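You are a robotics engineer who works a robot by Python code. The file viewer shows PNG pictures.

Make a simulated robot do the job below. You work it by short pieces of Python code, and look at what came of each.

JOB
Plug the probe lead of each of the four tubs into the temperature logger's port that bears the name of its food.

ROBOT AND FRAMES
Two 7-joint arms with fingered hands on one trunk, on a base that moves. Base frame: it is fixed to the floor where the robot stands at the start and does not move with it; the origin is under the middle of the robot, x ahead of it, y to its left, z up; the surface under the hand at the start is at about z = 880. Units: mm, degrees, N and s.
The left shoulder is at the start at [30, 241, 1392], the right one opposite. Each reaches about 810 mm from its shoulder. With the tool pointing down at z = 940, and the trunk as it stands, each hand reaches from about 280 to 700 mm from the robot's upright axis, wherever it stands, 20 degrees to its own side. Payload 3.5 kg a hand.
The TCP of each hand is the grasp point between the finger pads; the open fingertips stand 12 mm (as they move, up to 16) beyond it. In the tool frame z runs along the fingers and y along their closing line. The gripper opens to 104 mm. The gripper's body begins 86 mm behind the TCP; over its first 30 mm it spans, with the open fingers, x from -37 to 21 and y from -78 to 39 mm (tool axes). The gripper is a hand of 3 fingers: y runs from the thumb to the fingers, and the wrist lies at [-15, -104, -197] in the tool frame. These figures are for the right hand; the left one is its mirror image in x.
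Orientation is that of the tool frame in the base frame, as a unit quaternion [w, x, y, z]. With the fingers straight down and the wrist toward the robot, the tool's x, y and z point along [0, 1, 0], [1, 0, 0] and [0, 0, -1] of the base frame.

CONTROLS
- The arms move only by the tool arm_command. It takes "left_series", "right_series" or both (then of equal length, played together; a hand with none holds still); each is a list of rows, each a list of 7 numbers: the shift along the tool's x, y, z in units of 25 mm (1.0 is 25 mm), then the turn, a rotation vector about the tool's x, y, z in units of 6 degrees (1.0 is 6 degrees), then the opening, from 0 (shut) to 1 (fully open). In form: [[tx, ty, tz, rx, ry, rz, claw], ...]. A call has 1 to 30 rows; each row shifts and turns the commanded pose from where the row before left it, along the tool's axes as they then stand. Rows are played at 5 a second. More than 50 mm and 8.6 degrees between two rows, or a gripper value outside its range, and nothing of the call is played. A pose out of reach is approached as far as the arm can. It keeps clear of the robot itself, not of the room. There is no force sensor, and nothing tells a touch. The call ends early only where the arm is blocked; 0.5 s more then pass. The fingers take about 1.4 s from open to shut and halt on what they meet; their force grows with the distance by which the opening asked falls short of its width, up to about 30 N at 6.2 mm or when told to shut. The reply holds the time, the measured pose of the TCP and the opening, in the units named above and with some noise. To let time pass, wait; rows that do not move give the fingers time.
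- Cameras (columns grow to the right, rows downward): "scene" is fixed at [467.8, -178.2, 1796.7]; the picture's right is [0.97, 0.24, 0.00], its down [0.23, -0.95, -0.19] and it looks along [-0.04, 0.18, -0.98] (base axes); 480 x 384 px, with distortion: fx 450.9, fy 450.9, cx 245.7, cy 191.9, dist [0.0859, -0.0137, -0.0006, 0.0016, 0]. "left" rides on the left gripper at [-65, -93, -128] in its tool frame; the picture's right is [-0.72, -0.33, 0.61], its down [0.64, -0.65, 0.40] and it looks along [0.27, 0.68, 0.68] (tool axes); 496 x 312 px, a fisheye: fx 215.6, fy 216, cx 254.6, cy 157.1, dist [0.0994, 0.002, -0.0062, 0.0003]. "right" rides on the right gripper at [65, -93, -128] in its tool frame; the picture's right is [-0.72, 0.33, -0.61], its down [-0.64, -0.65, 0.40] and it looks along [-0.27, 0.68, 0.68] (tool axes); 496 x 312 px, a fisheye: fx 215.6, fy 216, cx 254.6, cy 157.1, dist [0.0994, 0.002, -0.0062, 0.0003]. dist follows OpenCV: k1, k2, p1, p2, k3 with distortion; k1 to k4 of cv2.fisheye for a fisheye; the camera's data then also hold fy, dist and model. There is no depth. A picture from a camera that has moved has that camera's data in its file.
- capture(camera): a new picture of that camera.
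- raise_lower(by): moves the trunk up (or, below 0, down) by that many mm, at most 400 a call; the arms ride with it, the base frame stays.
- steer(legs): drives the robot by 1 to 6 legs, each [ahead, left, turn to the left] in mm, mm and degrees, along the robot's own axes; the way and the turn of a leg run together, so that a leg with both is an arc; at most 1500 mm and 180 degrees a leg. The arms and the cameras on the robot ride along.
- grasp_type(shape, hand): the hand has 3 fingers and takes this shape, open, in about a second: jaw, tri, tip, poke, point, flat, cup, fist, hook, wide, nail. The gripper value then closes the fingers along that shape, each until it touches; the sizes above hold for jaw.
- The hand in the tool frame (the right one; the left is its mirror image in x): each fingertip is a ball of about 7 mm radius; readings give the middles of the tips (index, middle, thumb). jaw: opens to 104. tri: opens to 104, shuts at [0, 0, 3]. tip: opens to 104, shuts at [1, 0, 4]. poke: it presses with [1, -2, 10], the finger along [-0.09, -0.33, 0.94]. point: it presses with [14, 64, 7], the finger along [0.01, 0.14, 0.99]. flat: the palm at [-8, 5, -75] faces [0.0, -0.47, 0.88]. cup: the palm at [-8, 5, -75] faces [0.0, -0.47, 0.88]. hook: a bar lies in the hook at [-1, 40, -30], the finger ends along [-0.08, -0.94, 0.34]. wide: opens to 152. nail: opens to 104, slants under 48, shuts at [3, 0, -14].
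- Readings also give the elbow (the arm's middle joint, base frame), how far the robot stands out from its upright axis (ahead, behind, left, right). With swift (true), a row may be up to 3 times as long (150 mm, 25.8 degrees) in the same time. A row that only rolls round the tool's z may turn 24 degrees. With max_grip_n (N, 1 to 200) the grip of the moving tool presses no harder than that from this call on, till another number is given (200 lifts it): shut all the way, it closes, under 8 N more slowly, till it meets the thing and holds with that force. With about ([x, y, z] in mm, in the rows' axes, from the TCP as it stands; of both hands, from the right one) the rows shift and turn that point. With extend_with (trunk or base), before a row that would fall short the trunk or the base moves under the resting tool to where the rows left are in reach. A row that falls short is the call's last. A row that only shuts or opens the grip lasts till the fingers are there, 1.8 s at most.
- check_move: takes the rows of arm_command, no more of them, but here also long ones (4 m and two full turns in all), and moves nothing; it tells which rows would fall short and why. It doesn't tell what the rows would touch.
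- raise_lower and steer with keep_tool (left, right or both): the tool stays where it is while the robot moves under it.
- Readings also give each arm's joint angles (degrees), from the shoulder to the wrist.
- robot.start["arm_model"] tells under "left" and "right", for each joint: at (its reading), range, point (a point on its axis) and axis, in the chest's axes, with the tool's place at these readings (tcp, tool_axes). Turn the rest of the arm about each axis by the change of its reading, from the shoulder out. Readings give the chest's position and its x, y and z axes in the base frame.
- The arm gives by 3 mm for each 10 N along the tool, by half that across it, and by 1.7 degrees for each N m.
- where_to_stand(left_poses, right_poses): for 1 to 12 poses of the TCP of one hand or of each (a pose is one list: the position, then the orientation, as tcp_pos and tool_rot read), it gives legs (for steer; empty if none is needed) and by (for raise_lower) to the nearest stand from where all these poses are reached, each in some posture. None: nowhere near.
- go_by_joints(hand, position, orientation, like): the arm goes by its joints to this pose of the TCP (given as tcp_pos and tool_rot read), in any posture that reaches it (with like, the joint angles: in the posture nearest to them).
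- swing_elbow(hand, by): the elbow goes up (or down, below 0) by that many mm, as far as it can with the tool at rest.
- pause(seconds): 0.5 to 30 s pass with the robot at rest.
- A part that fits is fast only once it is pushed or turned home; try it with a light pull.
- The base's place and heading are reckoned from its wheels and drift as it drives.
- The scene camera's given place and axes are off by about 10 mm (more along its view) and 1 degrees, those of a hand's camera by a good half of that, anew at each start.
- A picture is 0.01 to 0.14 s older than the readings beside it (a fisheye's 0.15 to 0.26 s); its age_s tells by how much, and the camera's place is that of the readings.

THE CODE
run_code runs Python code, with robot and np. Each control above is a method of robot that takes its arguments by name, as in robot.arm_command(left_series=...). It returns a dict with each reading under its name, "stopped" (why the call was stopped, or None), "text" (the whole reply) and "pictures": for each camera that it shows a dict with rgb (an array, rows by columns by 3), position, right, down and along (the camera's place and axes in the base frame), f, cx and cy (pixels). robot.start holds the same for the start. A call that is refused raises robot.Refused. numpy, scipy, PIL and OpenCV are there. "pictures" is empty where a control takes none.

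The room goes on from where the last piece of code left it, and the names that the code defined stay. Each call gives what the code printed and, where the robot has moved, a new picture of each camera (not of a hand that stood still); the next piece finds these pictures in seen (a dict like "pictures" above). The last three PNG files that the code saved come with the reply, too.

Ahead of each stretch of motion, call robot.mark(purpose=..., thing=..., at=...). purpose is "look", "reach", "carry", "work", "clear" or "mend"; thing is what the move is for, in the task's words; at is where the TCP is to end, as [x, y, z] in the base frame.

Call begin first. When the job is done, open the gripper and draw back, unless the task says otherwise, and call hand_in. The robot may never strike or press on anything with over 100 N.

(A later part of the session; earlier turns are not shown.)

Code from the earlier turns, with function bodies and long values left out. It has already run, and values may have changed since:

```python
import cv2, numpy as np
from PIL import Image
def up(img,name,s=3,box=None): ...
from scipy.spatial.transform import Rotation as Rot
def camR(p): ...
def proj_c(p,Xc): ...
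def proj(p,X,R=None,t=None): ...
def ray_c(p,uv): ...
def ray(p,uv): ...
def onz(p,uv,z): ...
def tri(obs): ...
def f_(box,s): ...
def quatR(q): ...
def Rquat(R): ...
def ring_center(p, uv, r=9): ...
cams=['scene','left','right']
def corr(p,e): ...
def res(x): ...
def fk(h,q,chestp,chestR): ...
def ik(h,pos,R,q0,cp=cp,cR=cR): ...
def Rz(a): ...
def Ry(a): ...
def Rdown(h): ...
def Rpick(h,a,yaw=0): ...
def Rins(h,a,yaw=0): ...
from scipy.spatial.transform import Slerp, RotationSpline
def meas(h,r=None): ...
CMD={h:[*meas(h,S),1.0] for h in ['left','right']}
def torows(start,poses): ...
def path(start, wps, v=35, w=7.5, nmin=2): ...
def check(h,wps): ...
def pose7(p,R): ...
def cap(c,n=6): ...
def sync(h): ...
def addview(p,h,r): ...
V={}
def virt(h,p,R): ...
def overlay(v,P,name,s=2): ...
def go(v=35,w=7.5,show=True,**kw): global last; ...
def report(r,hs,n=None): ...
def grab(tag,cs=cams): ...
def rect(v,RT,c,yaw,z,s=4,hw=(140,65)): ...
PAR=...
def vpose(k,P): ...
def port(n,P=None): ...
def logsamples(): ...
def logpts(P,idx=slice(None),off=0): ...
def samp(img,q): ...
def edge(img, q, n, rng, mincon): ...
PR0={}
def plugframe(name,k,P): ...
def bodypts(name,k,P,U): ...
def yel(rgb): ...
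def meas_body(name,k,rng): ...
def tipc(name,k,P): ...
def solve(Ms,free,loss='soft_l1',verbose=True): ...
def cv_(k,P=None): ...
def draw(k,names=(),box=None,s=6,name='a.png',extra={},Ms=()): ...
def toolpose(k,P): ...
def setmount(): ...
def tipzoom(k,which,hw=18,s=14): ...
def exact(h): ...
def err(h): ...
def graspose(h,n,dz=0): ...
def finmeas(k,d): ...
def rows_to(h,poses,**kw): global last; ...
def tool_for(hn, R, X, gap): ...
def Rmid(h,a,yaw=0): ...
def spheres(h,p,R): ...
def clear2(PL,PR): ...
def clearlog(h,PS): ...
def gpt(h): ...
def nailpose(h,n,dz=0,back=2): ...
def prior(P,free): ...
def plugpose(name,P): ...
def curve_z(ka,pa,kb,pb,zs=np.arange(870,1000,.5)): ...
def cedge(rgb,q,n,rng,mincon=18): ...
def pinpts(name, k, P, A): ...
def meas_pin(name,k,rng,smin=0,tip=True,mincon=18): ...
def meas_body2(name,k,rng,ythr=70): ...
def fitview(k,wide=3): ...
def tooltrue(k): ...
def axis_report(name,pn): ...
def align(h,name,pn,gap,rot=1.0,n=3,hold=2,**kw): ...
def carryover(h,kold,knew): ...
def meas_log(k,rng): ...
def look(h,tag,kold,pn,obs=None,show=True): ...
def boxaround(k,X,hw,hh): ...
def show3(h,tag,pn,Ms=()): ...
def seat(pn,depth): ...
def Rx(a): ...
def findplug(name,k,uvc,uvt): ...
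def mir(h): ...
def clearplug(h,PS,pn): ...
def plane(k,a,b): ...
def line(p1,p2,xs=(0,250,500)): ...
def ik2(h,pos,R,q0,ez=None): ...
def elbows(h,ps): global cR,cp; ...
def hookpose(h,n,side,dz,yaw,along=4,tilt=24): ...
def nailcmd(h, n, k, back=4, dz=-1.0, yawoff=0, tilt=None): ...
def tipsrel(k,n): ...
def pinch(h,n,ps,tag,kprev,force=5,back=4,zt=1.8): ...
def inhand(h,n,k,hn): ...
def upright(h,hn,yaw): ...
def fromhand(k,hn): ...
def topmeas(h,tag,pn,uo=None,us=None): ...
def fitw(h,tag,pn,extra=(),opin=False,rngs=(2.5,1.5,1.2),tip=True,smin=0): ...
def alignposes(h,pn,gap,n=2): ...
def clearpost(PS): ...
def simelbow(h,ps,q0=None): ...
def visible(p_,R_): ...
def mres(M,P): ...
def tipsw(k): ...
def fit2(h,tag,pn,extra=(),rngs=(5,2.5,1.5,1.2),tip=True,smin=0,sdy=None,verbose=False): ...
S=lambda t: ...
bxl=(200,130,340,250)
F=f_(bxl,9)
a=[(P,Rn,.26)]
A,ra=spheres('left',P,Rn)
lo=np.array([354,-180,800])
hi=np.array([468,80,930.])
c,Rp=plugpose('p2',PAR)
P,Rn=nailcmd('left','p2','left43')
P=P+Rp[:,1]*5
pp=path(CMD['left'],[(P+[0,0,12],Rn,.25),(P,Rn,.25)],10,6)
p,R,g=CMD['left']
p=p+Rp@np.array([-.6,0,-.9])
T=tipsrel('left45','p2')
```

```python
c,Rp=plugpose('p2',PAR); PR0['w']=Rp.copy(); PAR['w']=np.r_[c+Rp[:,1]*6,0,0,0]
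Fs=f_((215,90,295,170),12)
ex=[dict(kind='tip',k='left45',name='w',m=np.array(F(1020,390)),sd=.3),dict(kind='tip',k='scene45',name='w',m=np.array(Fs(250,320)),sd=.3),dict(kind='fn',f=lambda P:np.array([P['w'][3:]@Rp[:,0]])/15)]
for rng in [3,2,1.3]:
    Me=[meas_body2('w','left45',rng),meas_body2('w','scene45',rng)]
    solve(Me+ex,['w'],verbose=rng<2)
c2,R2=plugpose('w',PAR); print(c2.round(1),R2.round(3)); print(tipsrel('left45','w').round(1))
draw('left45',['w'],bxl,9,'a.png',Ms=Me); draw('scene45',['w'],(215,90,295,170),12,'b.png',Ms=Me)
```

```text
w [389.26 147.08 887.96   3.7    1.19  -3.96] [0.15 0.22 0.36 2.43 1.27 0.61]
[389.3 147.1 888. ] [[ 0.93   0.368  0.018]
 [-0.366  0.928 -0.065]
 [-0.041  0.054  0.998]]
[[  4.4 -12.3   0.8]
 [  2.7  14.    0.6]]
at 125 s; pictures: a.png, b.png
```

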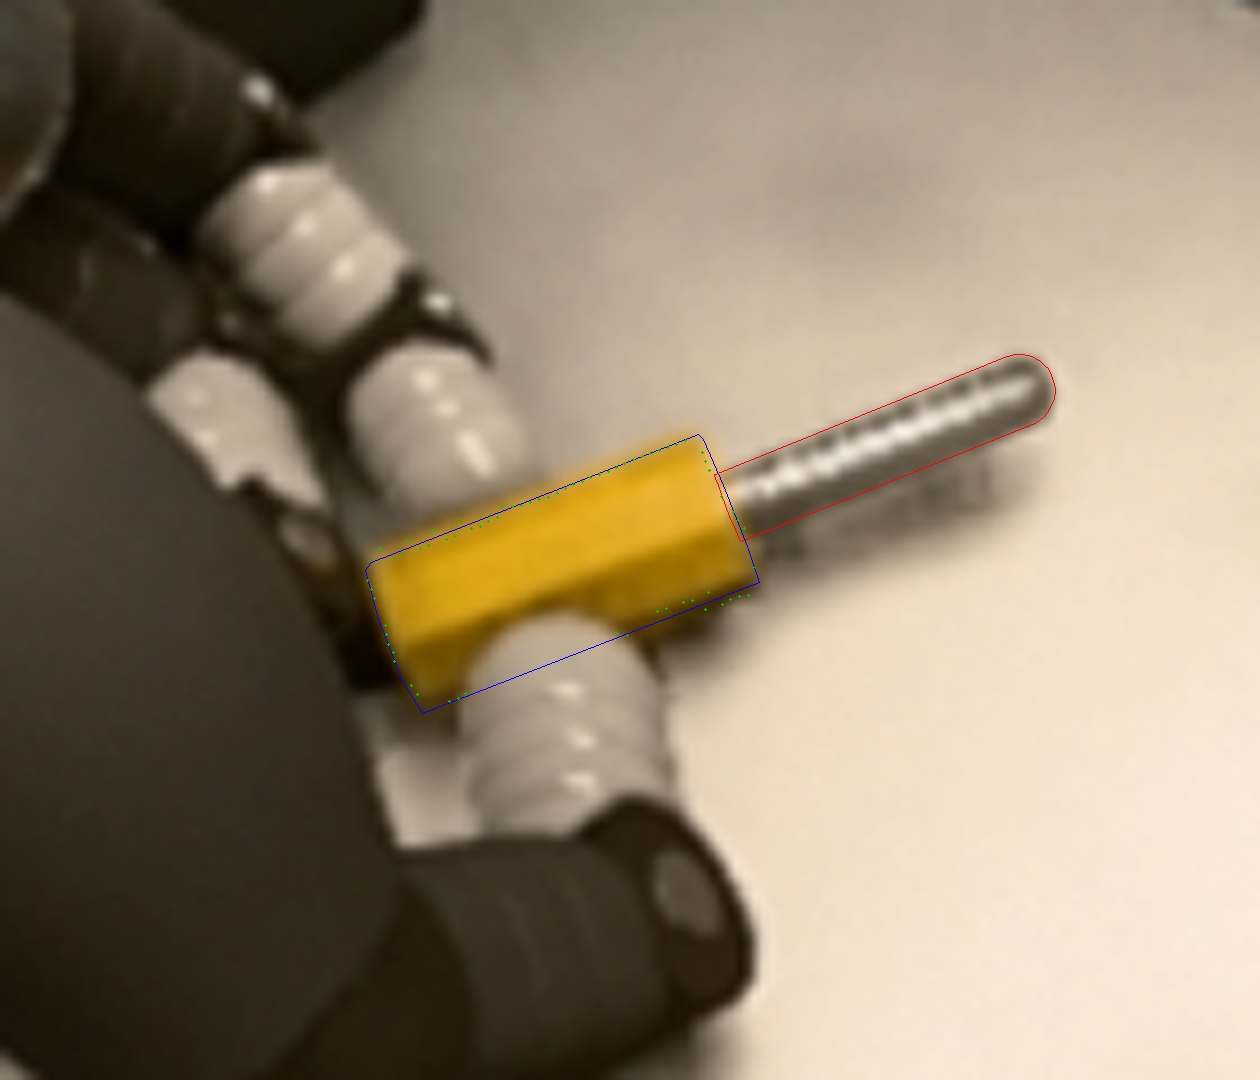

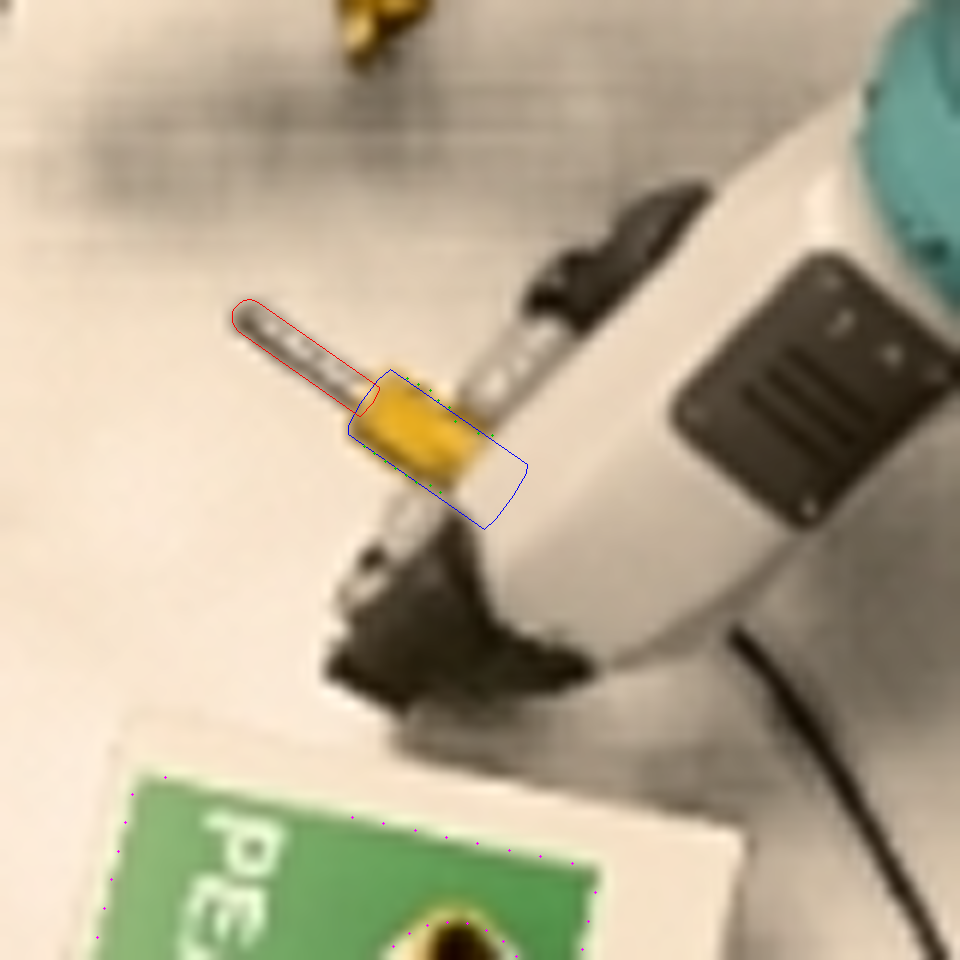

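```python
tp,tR=tooltrue('left45'); PR0['h2']=tR.T@R2; PAR['h2']=np.r_[tR.T@(c2-tp),0,0,0]; print(PAR['h2'].round(1),PR0['h2'][:,0].round(3),PAR['h1'].round(1),PR0['h1'][:,0].round(3))
p,R,_=CMD['left']
for yw in (0,-6,-10,-14):
    Ri=upright('left','h2',yw); T=tool_for('h2',Ri,port('rice'),11); dd=[(T-[0,0,z],Ri,0) for z in (-40,0,20,42)]
    print(yw,T.round(1),'soup',clearplug('left',dd,'soup'),'fish',clearplug('left',dd,'fish'),'peas',clearplug('left',dd,'peas'),'log',clearlog('left',dd))
yw=-6; Ri=upright('left','h2',yw); T=tool_for('h2',Ri,port('rice'),11)+[2,3.3,2.5]
SL=Slerp([0,1],Rot.from_matrix([R,Ri])); S=lambda t:SL(t).as_matrix()
st=(p+[0,1,5],R,0)
wps=[(p+[2,6,28],R,0),(np.array([420,160,985.]),S(.2),0),(np.array([515,95,1070.]),S(.65),0),(np.array([535,-10,1088.]),S(.93),0),(np.array([485,-72,1085.]),Ri,0),(T+[4,0,55],Ri,0),(T,Ri,0)]
ps=[st]+path(st,wps,30,7); ps+=[ps[-1]]*3; print(len(ps))
for n in ['fish','soup','peas']: print(n,clearplug('left',ps,n))
print('post',clearpost(ps)); print('log',clearlog('left',ps)); elbows('left',ps); print(check('left',ps))
print(np.array([a[0] for a in ps]).round())
up(V['scene45']['rgb'],'a.png',9,(235,170,345,290))
up(V['right45']['rgb'],'b.png',5,(60,0,300,140))
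```

```text
[ -6.4  -1.  -11.7   0.    0.    0. ] [ 0.904  0.076 -0.42 ] [ -5.3  -0.8 -10.2   0.    0.    0. ] [ 0.893  0.02  -0.449]
0 [436.2 -82.5 987. ] soup [18.  6.  6.  6.] fish [24.  9.  9.  9.] peas [70. 61. 61. 61.] log [80. 49. 29.  7.]
-6 [436.  -83.9 987. ] soup [18.  6.  6.  6.] fish [25. 11. 11. 11.] peas [67. 55. 55. 55.] log [74. 43. 29.  7.]
-10 [435.8 -84.8 987. ] soup [18.  6.  6.  6.] fish [26. 13. 13. 13.] peas [64. 52. 52. 52.] log [70. 37. 25.  7.]
-14 [435.6 -85.7 987. ] soup [19.  6.  5.  5.] fish [27. 14. 14. 14.] peas [61. 48. 48. 44.] log [67. 32. 18.  7.]
25
fish [224. 227. 231. 233. 235. 235. 233. 228. 222. 214. 205. 189. 169. 148.
 129. 106.  88.  73.  46.  24.  14.  14.  14.  14.  14.]
soup [106. 109. 112. 114. 115. 118. 118. 119. 120. 120. 118. 114. 111. 105.
 100.  88.  79.  67.  38.  14.   3.   3.   3.   3.   3.]
peas [ 49.  51.  54.  54.  56.  62.  68.  75.  83.  92.  99. 106. 110.  97.
  70.  57.  61.  72.  76.  61.  54.  52.  52.  52.  52.]
post [ 45.  48.  66.  88.  96. 101. 115. 134. 142. 146. 148. 154. 169. 188.
 209. 235. 259. 269. 269. 260. 253. 250. 250. 250. 250.]
log [  1.  11.  32.  54.  76.  92. 104. 114. 123. 134. 143. 151. 158. 155.
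 136. 129. 120. 111.  92.  69.  52.  43.  43.  43.  43.]
elbow y [282. 291. 317. 336. 349. 357. 360. 359. 355. 349. 344. 334. 316. 295.
 275. 253. 237. 234. 236. 241. 244. 246. 246. 246. 246.] z [1135. 1135. 1130. 1129. 1131. 1132. 1133. 1133. 1131. 1127. 1119. 1109.
 1098. 1087. 1077. 1066. 1055. 1046. 1039. 1037. 1036. 1035. 1035. 1035.
 1035.] end q [  8.   5. -45. 104.   9. -32. -72.]
every row is in reach
left fingertips at the last pose, as now bent (base frame): [[423.0, -94.0, 991.0], [394.0, -72.0, 1018.0], [424.0, -68.0, 990.0]]
[[ 390.  150.  881.]
 [ 391.  154.  896.]
 [ 397.  157.  926.]
 [ 407.  159.  957.]
 [ 419.  160.  983.]
 [ 433.  158. 1003.]
 [ 450.  151. 1020.]
 [ 470.  140. 1036.]
 [ 488.  127. 1050.]
 [ 504.  111. 1061.]
 [ 515.   95. 1070.]
 [ 523.   72. 1077.]
 [ 530.   41. 1083.]
 [ 534.    9. 1087.]
 [ 534.  -19. 1088.]
 [ 516.  -48. 1087.]
 [ 491.  -69. 1086.]
 [ 467.  -77. 1076.]
 [ 444.  -80. 1051.]
 [ 439.  -81. 1024.]
 [ 438.  -81. 1002.]
 [ 438.  -81.  989.]
 [ 438.  -81.  989.]
 [ 438.  -81.  989.]
 [ 438.  -81.  989.]]
at 125 s; pictures: scene, a.png, b.png
```

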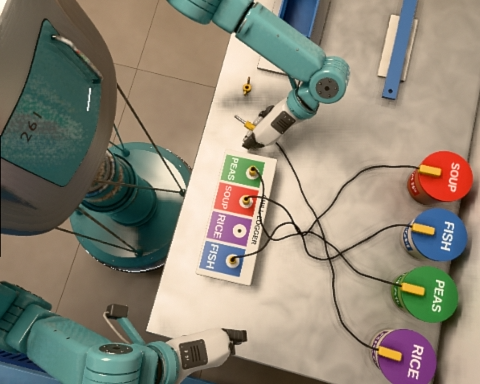

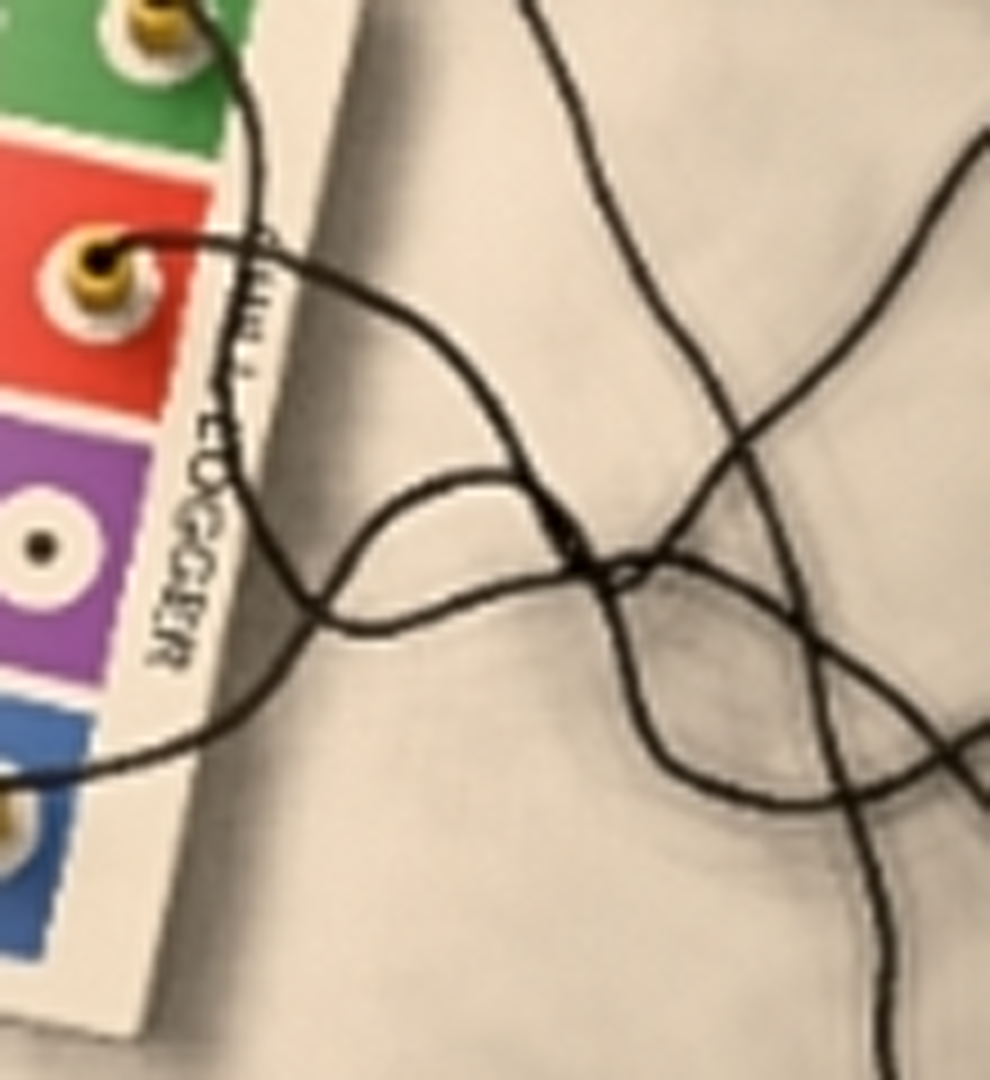

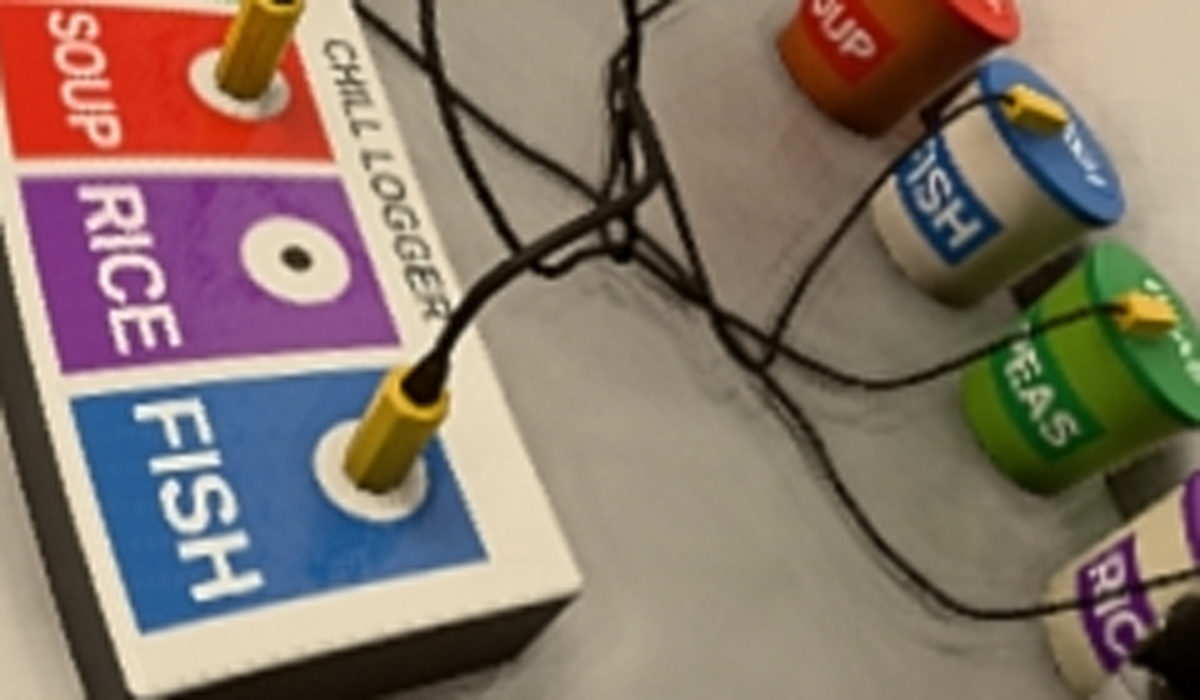

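```python
robot.mark(purpose="carry",thing="RICE probe lead's plug to the logger's RICE port",at=T.round().tolist())
r=rows_to('left',ps); err('left'); grab('46')
for c in cams: fitview(c+'46',4)
fromhand('left46','h2'); axis_report('w','rice'); show3('left','46','rice')
up(V['scene46']['rgb'],'c.png',4,(150,130,480,384))
```

```text
rows 25 stopped None t 129.6
left [436.9 -83.4 986.8] err [-1.1 -2.8 -2.7] [-0.14  0.14 -0.07] gap 11.5 [[-3.0, 11.2, -14.7], [8.8, -3.0, -54.0], [-2.7, -14.7, -15.8]] [13.3, 9.2, -51.7, 104.1, 0.8, -30.7, -57.0] [111.0, 267.0, 1041.2]
chest [17.0, 0.2, 1335.6] [-1.6, 0.7, 0.1]
left exact [436.85 -83.35 988.38] err [-1.18 -2.79 -1.11] [-0.06 -0.12 -0.18]
scene46 n 137 rms 0.46 v [-0.01 -0.09  0.11 -0.01  0.    0.01] shift [-0.03  0.1  -0.09]
left46 n 166 rms 0.5 v [ 0.7  -0.91  0.75 -0.08  0.08  0.26] shift [ 0.04 -0.97 -0.97]
right46 n 84 rms 0.46 v [ 0.82 -0.98  0.11  0.04 -0.17 -0.08] shift [0.82 0.55 0.81]
centre [423.9  -81.7  986.43] axis [-0.005 -0.003  1.   ] lean deg (x,y) [-0.3 -0.1] end-port [ 1.26 -0.12 11.48]
at 130 s; pictures: scene, left, a.png, b.png, c.png
```

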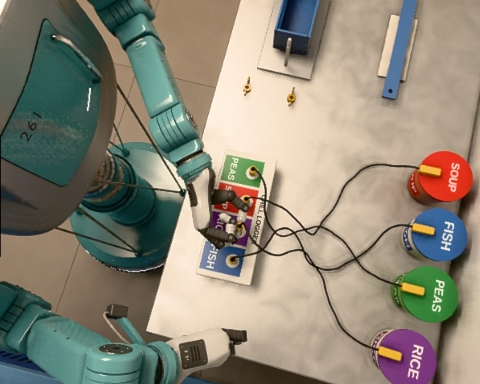

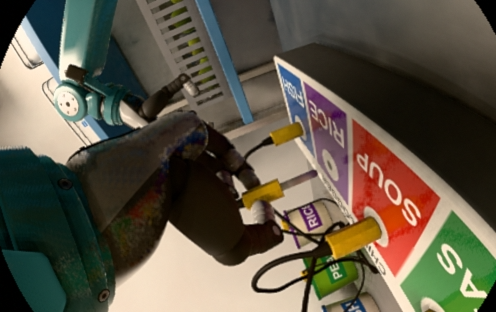

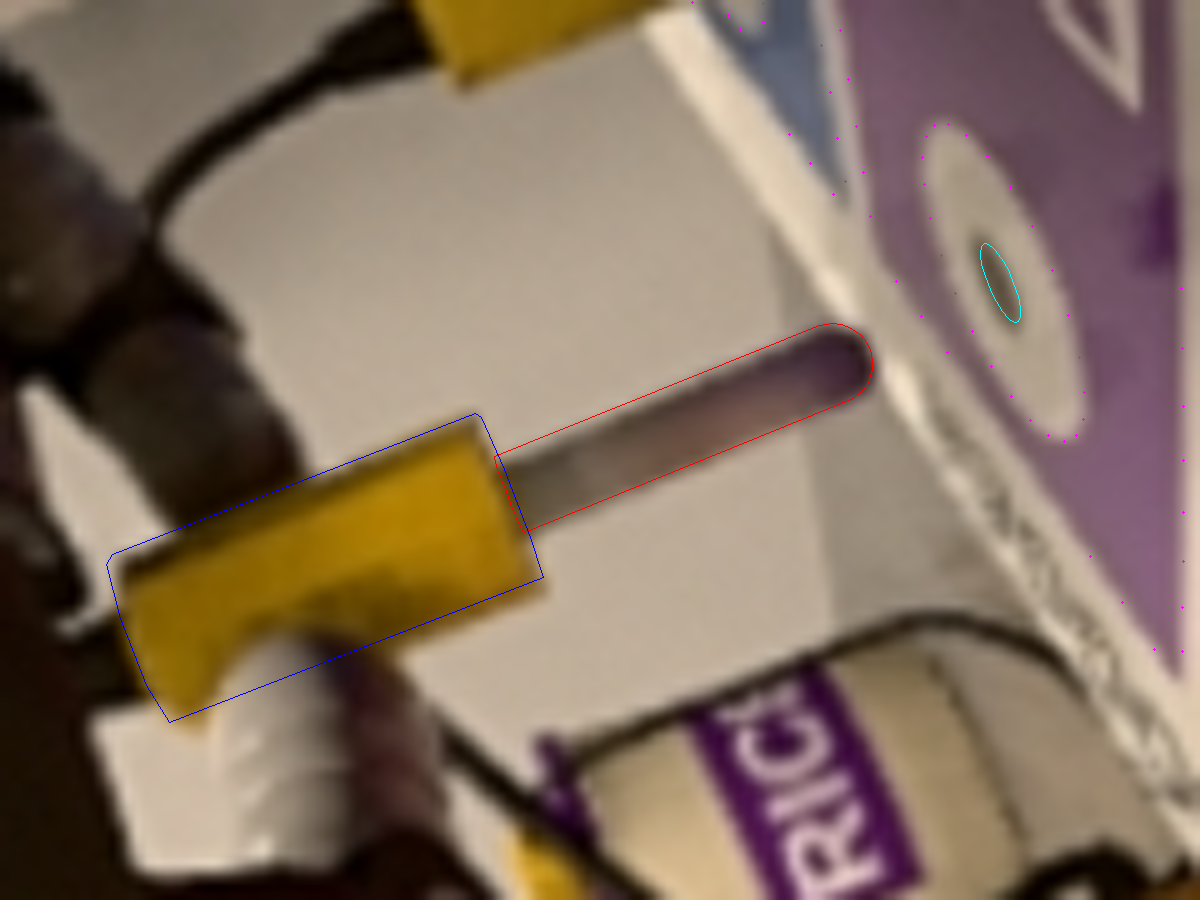

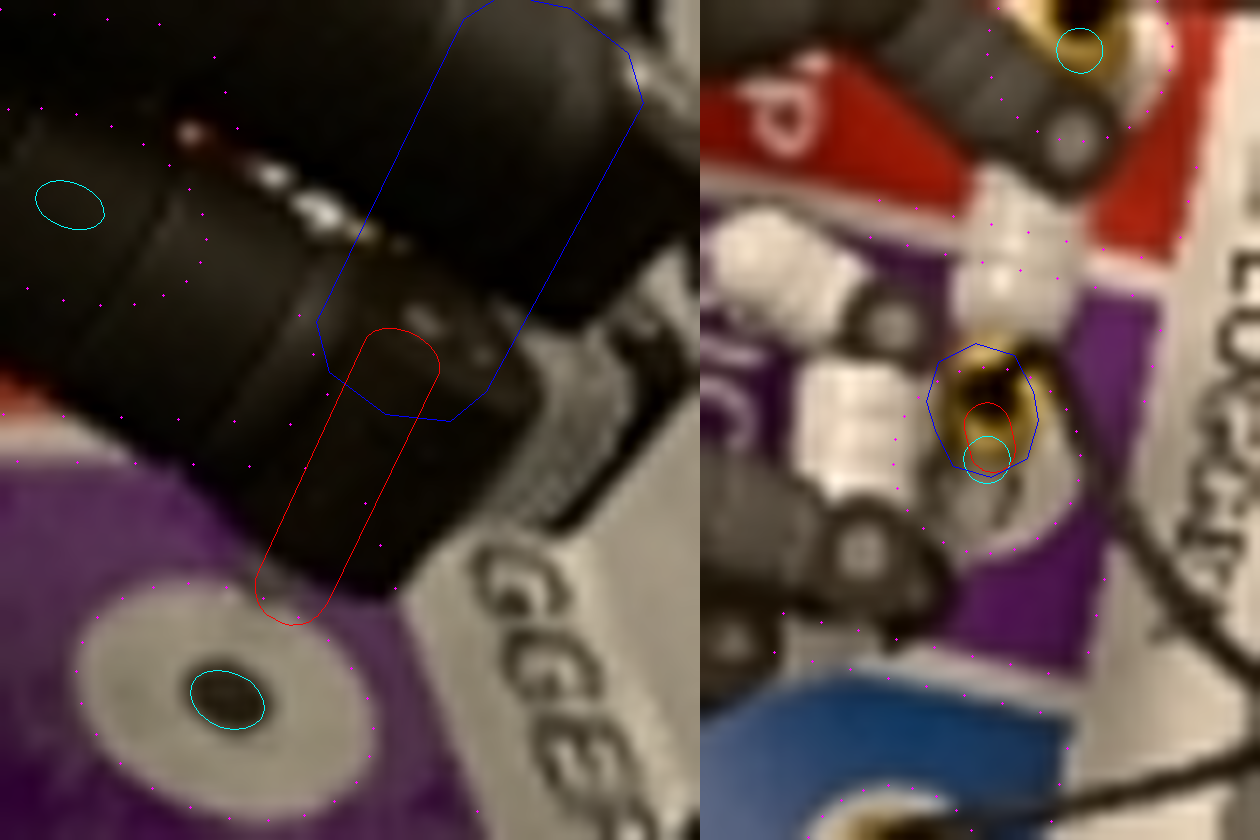

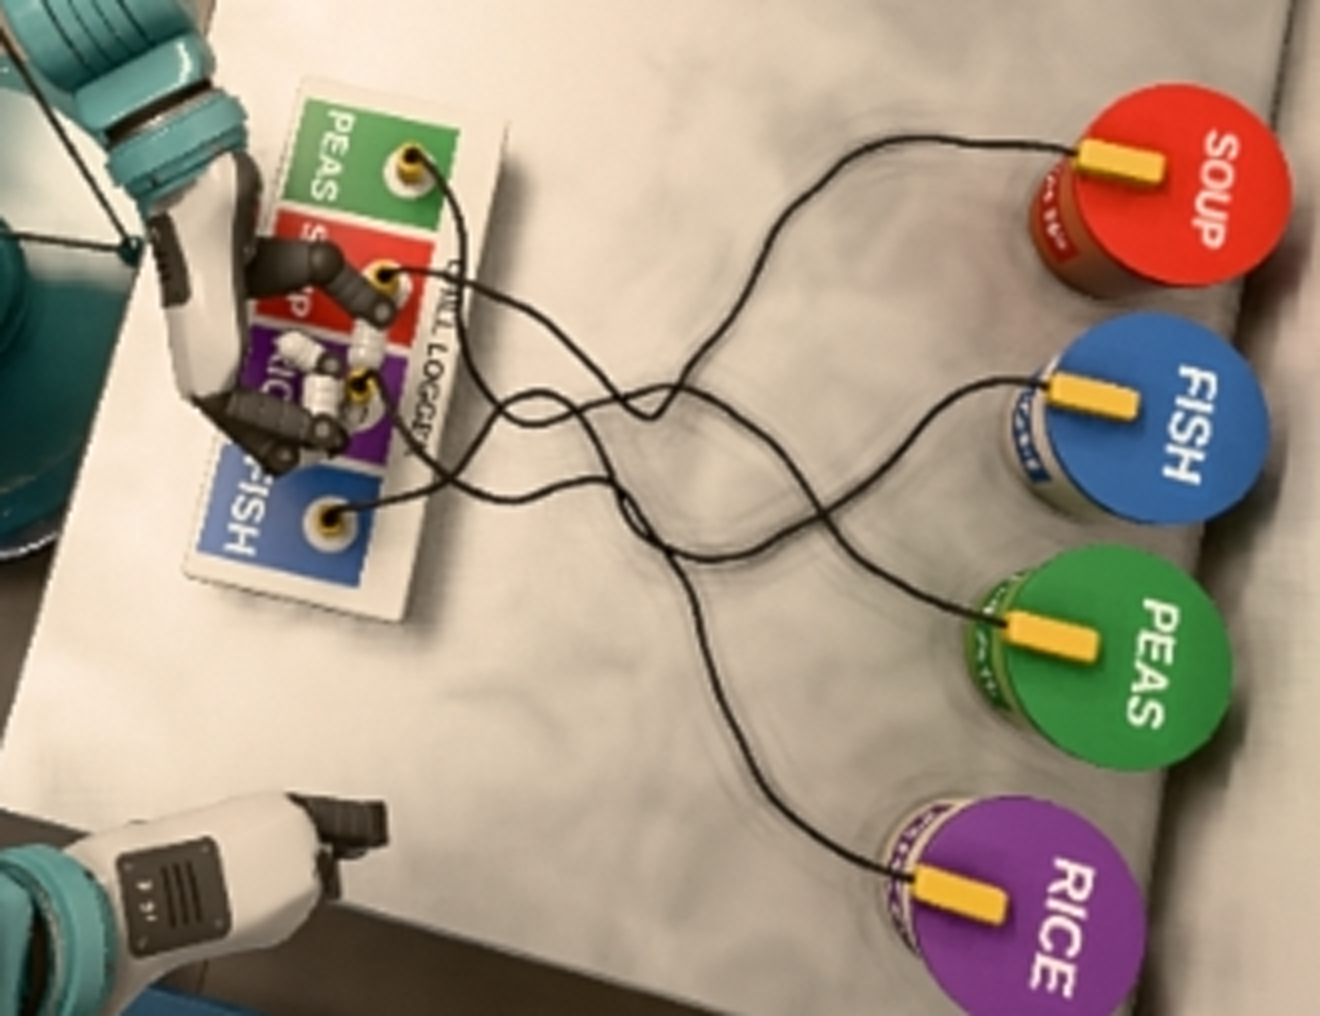

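```python
c,Rw=plugpose('w',PAR); bx=boxaround('scene46',c,14,14); X=(c+port('rice'))/2+[0,0,5]
top=topmeas('left','46','rice',None,(991,397))
for ex,sdy in [([],None),(top,None),(top,1.)]:
    fromhand('left46','h2'); Me=fit2('left','46','rice',ex,rngs=(3,2,1.5,1.2),sdy=sdy,verbose=True)
draw('scene46',['w'],bx,32,'b.png')
br=boxaround('right46',port('rice')+[0,0,10],16,16)
im=draw('right46',['w'],br,28,None); g_=((im/255.)**.55*255).astype(np.uint8); Image.fromarray(g_).save('c.png')
draw('left46',['w'],boxaround('left46',X,60,45),10,'a.png',Ms=Me)
```

```text
w [ 4.2496e+02 -8.1620e+01  9.8665e+02  8.5000e-01  2.2600e+00 -1.3650e+01] [ 1.06  0.91  0.15  1.51  2.3  11.49]
centre [424.96 -81.62 986.65] axis [ 0.032 -0.021  0.999] lean deg (x,y) [ 1.8 -1.2] end-port [ 0.66  0.78 11.73]
[('pin', 'left46', 51, 0.52, 0.4), ('body', 'left46', 68, 0.36, 0.71)]
w [ 4.2471e+02 -8.1380e+01  9.8668e+02  5.5000e-01  1.8800e+00 -1.3410e+01] [ 0.28  0.24  0.09  0.45  0.61 10.72]
centre [424.71 -81.38 986.68] axis [ 0.026 -0.015  1.   ] lean deg (x,y) [ 1.5 -0.8] end-port [ 0.68  0.75 11.75]
[('pin', 'left46', 51, 0.52, 0.42), ('body', 'left46', 66, 0.31, 0.69), ('axis', 'scene46', 2, -0.22, 0.3)]
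w [ 4.2472e+02 -8.1390e+01  9.8667e+02  4.9000e-01  1.8000e+00 -1.3410e+01] [ 0.28  0.24  0.09  0.42  0.58 10.7 ]
centre [424.72 -81.39 986.67] axis [ 0.025 -0.014  1.   ] lean deg (x,y) [ 1.4 -0.8] end-port [ 0.75  0.68 11.75]
[('pin', 'left46', 51, 0.51, 0.43), ('body', 'left46', 66, 0.31, 0.69), ('axis', 'scene46', 2, -0.23, 0.29)]
at 130 s; pictures: b.png, c.png, a.png
```

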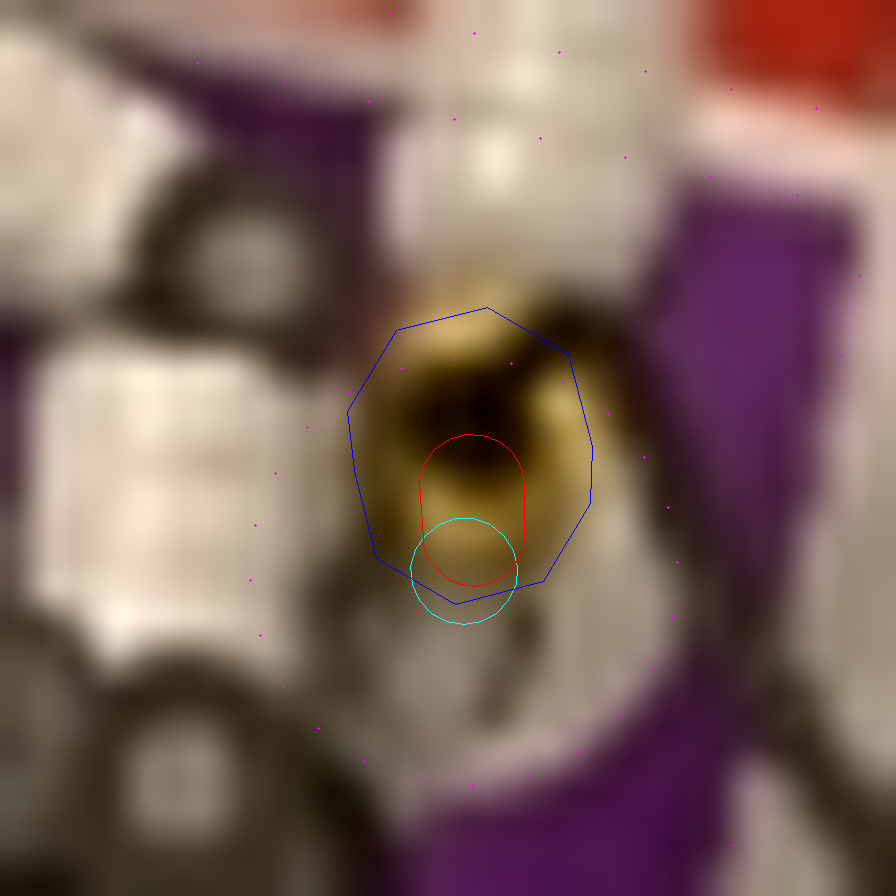

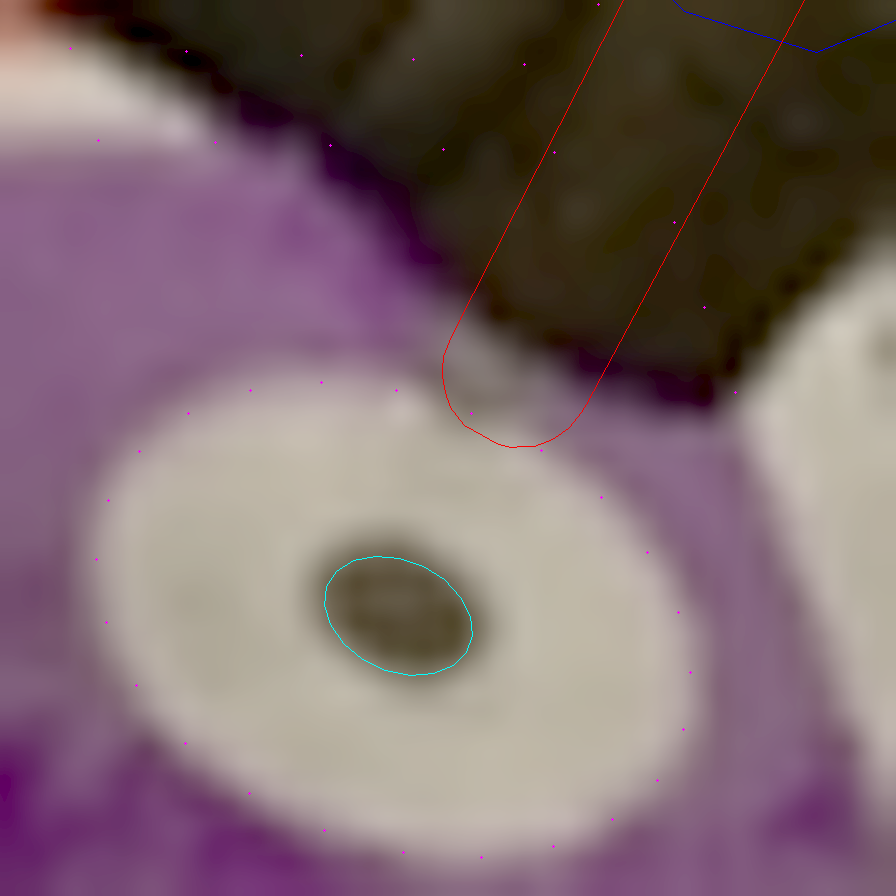

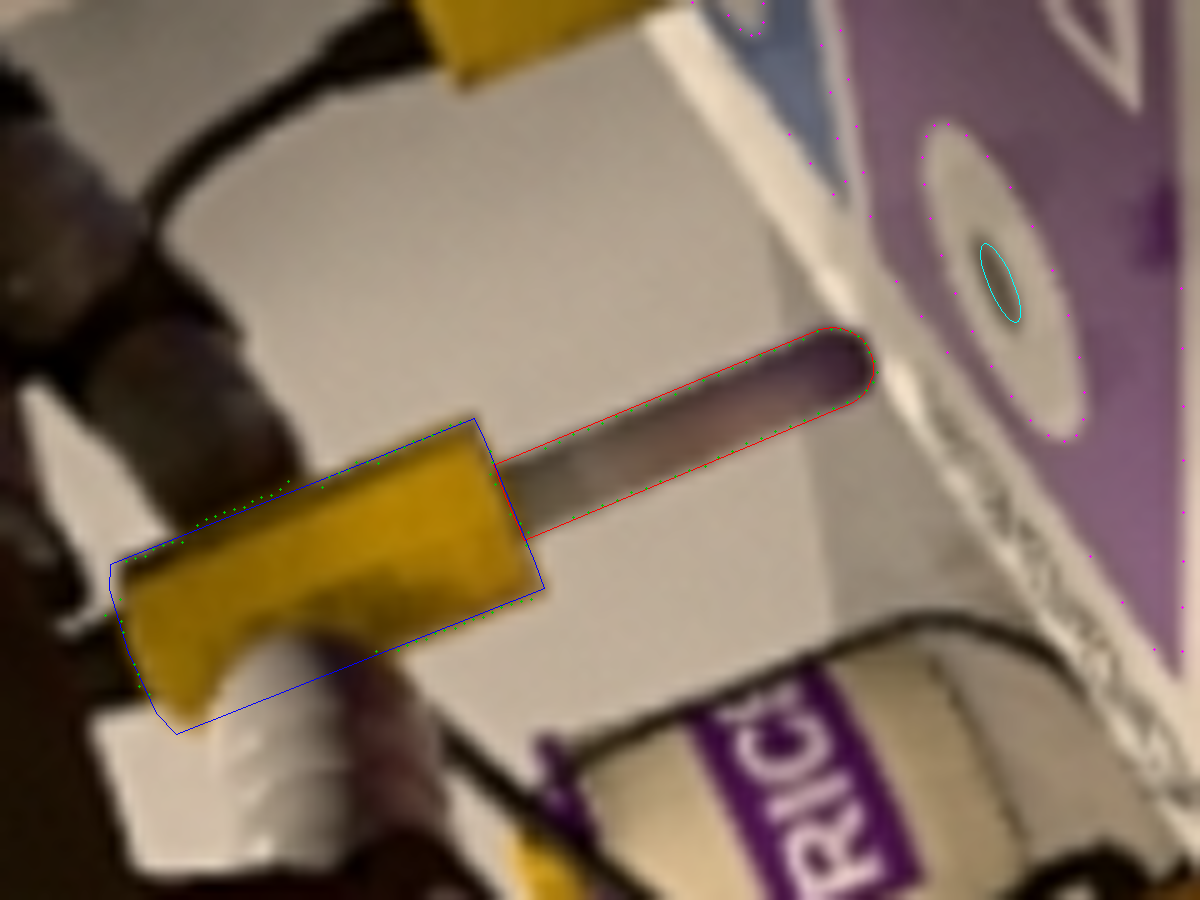

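```python
ex=top+[dict(kind='tip',k='right46',name='w',m=np.array(f_(br,28)(497,362)),sd=.4)]
fromhand('left46','h2'); Me=fit2('left','46','rice',ex,rngs=(3,2,1.5,1.2),sdy=2.)
al=alignposes('left','rice',2.5,n=2)
robot.mark(purpose="work",thing="plug the RICE lead into the RICE port",at=(al[-1][0]-[0,0,33]).round().tolist())
r=rows_to('left',al+[al[-1]]*2); err('left'); grab('47')
for c in cams: fitview(c+'47',4)
carryover('left','left46','left47'); axis_report('w','rice')
Me=fit2('left','47','rice',[],rngs=(2,1.5,1.2),sdy=2.,verbose=True)
c,Rw=plugpose('w',PAR); bx=boxaround('scene47',c,14,14); X=(c+port('rice'))/2+[0,0,5]
draw('scene47',['w'],bx,32,'b.png')
br=boxaround('right47',port('rice')+[0,0,10],16,16)
im=draw('right47',['w'],br,28,None); g_=((im/255.)**.55*255).astype(np.uint8); Image.fromarray(g_).save('c.png')
draw('left47',['w'],boxaround('left47',X,60,45),10,'a.png',Ms=Me)
```

```text
centre [424.6  -81.29 986.71] axis [ 0.032 -0.02   0.999] lean deg (x,y) [ 1.8 -1.1] end-port [ 0.29  1.07 11.79]
[('pin', 'left46', 51, 0.57, 0.37), ('body', 'left46', 66, 0.3, 0.68), ('axis', 'scene46', 2, -0.26, 0.29), ('tip', 'right46', 2, 0.49, 0.29)]
rows 4 stopped None t 130.5
left [436.  -83.5 980.2] err [-0.3 -2.8 -0.5] [ 0.03  0.21 -0.15] gap 11.5 [[-3.0, 11.2, -14.7], [8.8, -3.0, -54.0], [-2.7, -14.7, -15.8]] [11.8, 9.3, -51.4, 102.3, -0.9, -26.2, -57.2] [101.5, 267.5, 1038.1]
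chest [17.0, 0.2, 1335.6] [-1.6, 0.7, 0.1]
left exact [437.06 -84.03 979.52] err [ 0.8  -3.32 -1.17] [ 0.07  0.22 -0.19]
scene47 n 135 rms 0.4 v [ 0.   -0.04 -0.1  -0.   -0.    0.  ] shift [-0.    0.02  0.1 ]
left47 n 138 rms 0.6 v [-0.08 -0.55 -0.87 -0.07 -0.05  0.3 ] shift [-0.97  0.31 -0.16]
right47 n 66 rms 0.33 v [ 0.54 -0.75 -0.27  0.02 -0.11 -0.02] shift [0.3  0.46 0.79]
centre [423.69 -80.8  978.64] axis [ 0.004 -0.001  1.   ] lean deg (x,y) [ 0.2 -0.1] end-port [0.65 0.72 3.7 ]
w [ 4.2373e+02 -8.0740e+01  9.7849e+02 -2.0000e-01 -1.8000e-01 -9.1000e-01] [0.68 0.59 0.1  0.79 0.91 9.41]
centre [423.73 -80.74 978.49] axis [0.001 0.002 1.   ] lean deg (x,y) [0.1 0.1] end-port [0.83 0.62 3.55]
[('pin', 'left47', 51, 0.62, 0.49), ('body', 'left47', 66, 0.23, 0.7)]
at 131 s; pictures: scene, left, b.png, c.png, a.png
```

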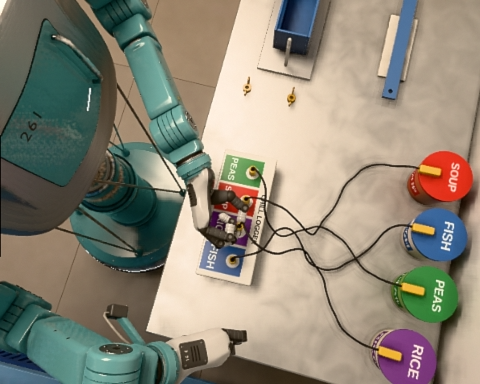

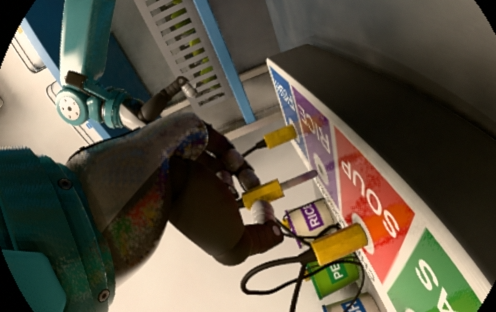

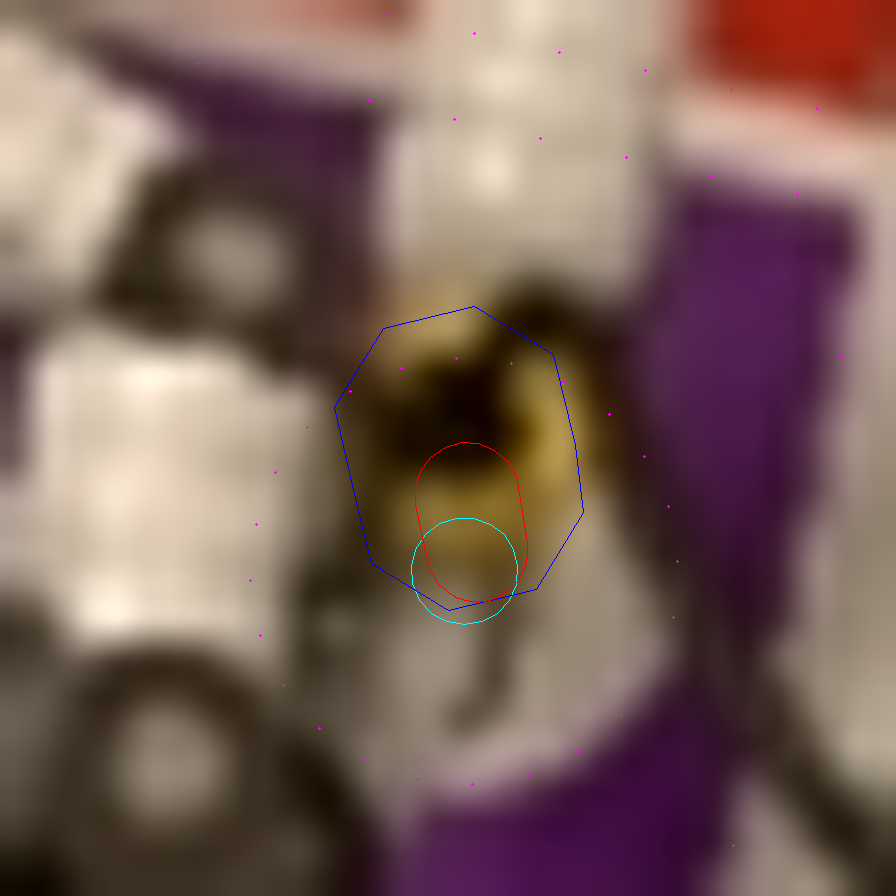

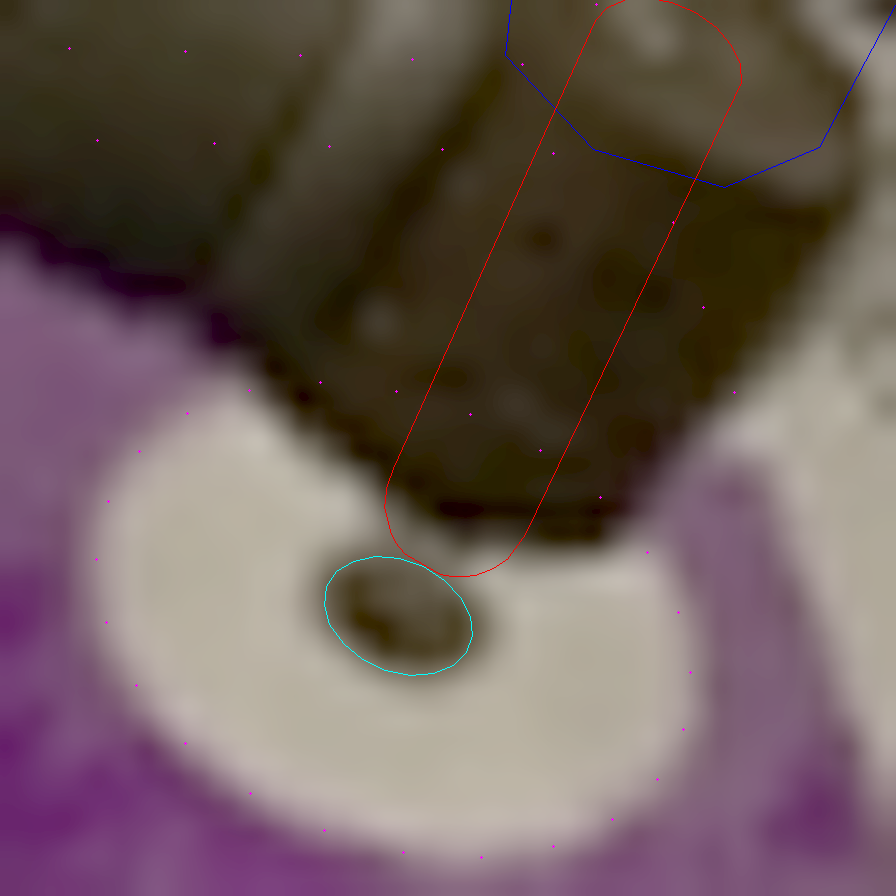

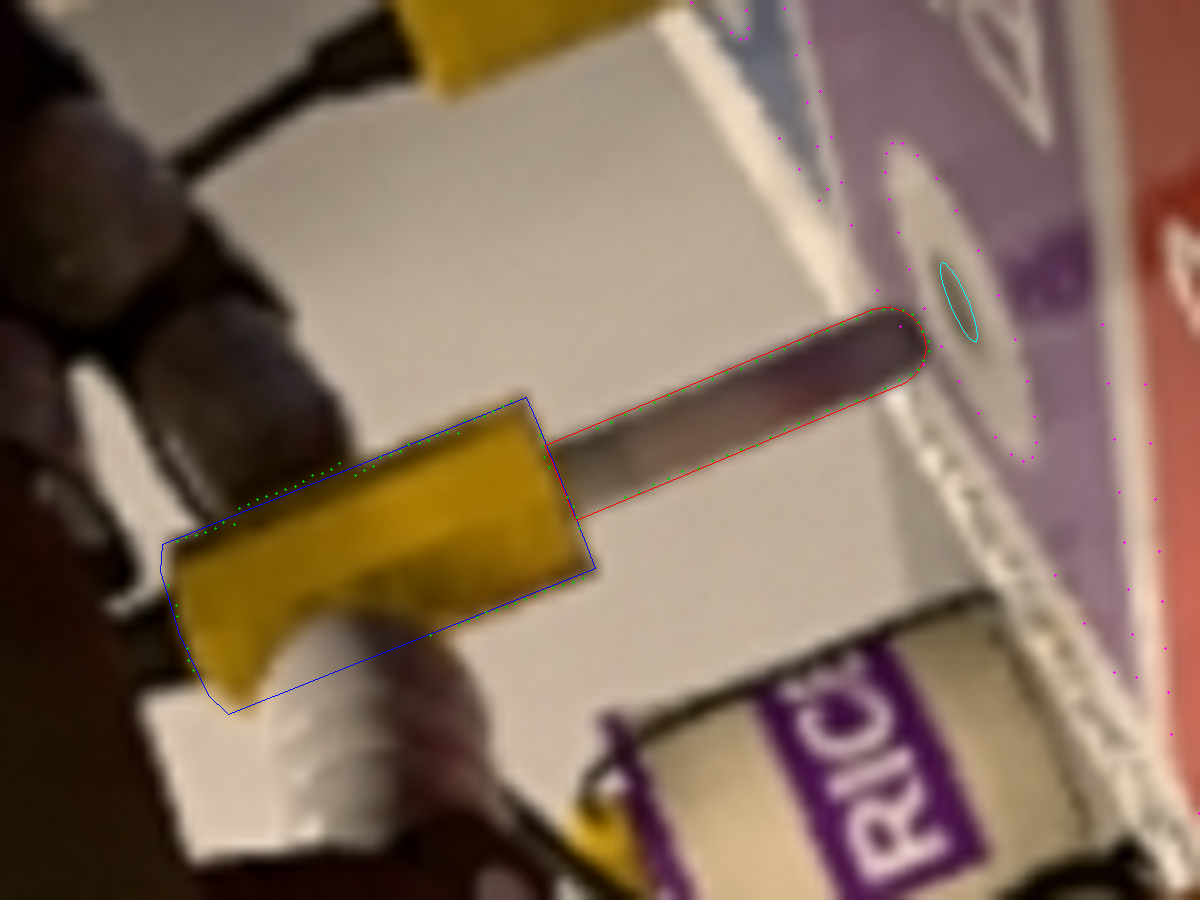

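```python
p,R,g=CMD['left']; p=p+[-.7,-.8,0]
r=rows_to('left',[(p-[0,0,z],R,0) for z in (1,3,6,9,11,11,11)]); err('left'); grab('48')
for c in cams: fitview(c+'48',4)
carryover('left','left47','left48'); axis_report('w','rice')
show3('left','48','rice')
```

```text
rows 7 stopped None t 132.0
left [434.3 -83.5 968. ] err [-1.3 -2.  -1.7] [-0.19  0.23 -0.02] gap 11.5 [[-3.0, 11.2, -14.7], [8.8, -3.0, -54.0], [-2.7, -14.7, -15.8]] [10.8, 9.0, -51.2, 99.9, -1.8, -23.1, -57.0] [99.1, 262.5, 1038.0]
chest [17.0, 0.2, 1335.6] [-1.6, 0.7, 0.1]
left exact [434.26 -84.62 967.07] err [-1.3  -3.1  -2.62] [-0.37  0.08 -0.11]
scene48 n 131 rms 0.46 v [-0.01  0.02 -0.24 -0.    0.   -0.01] shift [ 0.   -0.07  0.23]
left48 n 80 rms 0.77 v [ 0.26 -0.53  0.24 -0.04  0.04  0.24] shift [-0.13 -0.45 -0.42]
right48 n 53 rms 0.38 v [ 0.2  -1.09 -0.37 -0.06 -0.02 -0.  ] shift [0.12 0.91 0.73]
centre [421.8  -82.12 965.41] axis [0.    0.009 1.   ] lean deg (x,y) [0.  0.5] end-port [-1.08 -1.07 -9.53]
at 132 s; pictures: scene, left, a.png, b.png
```

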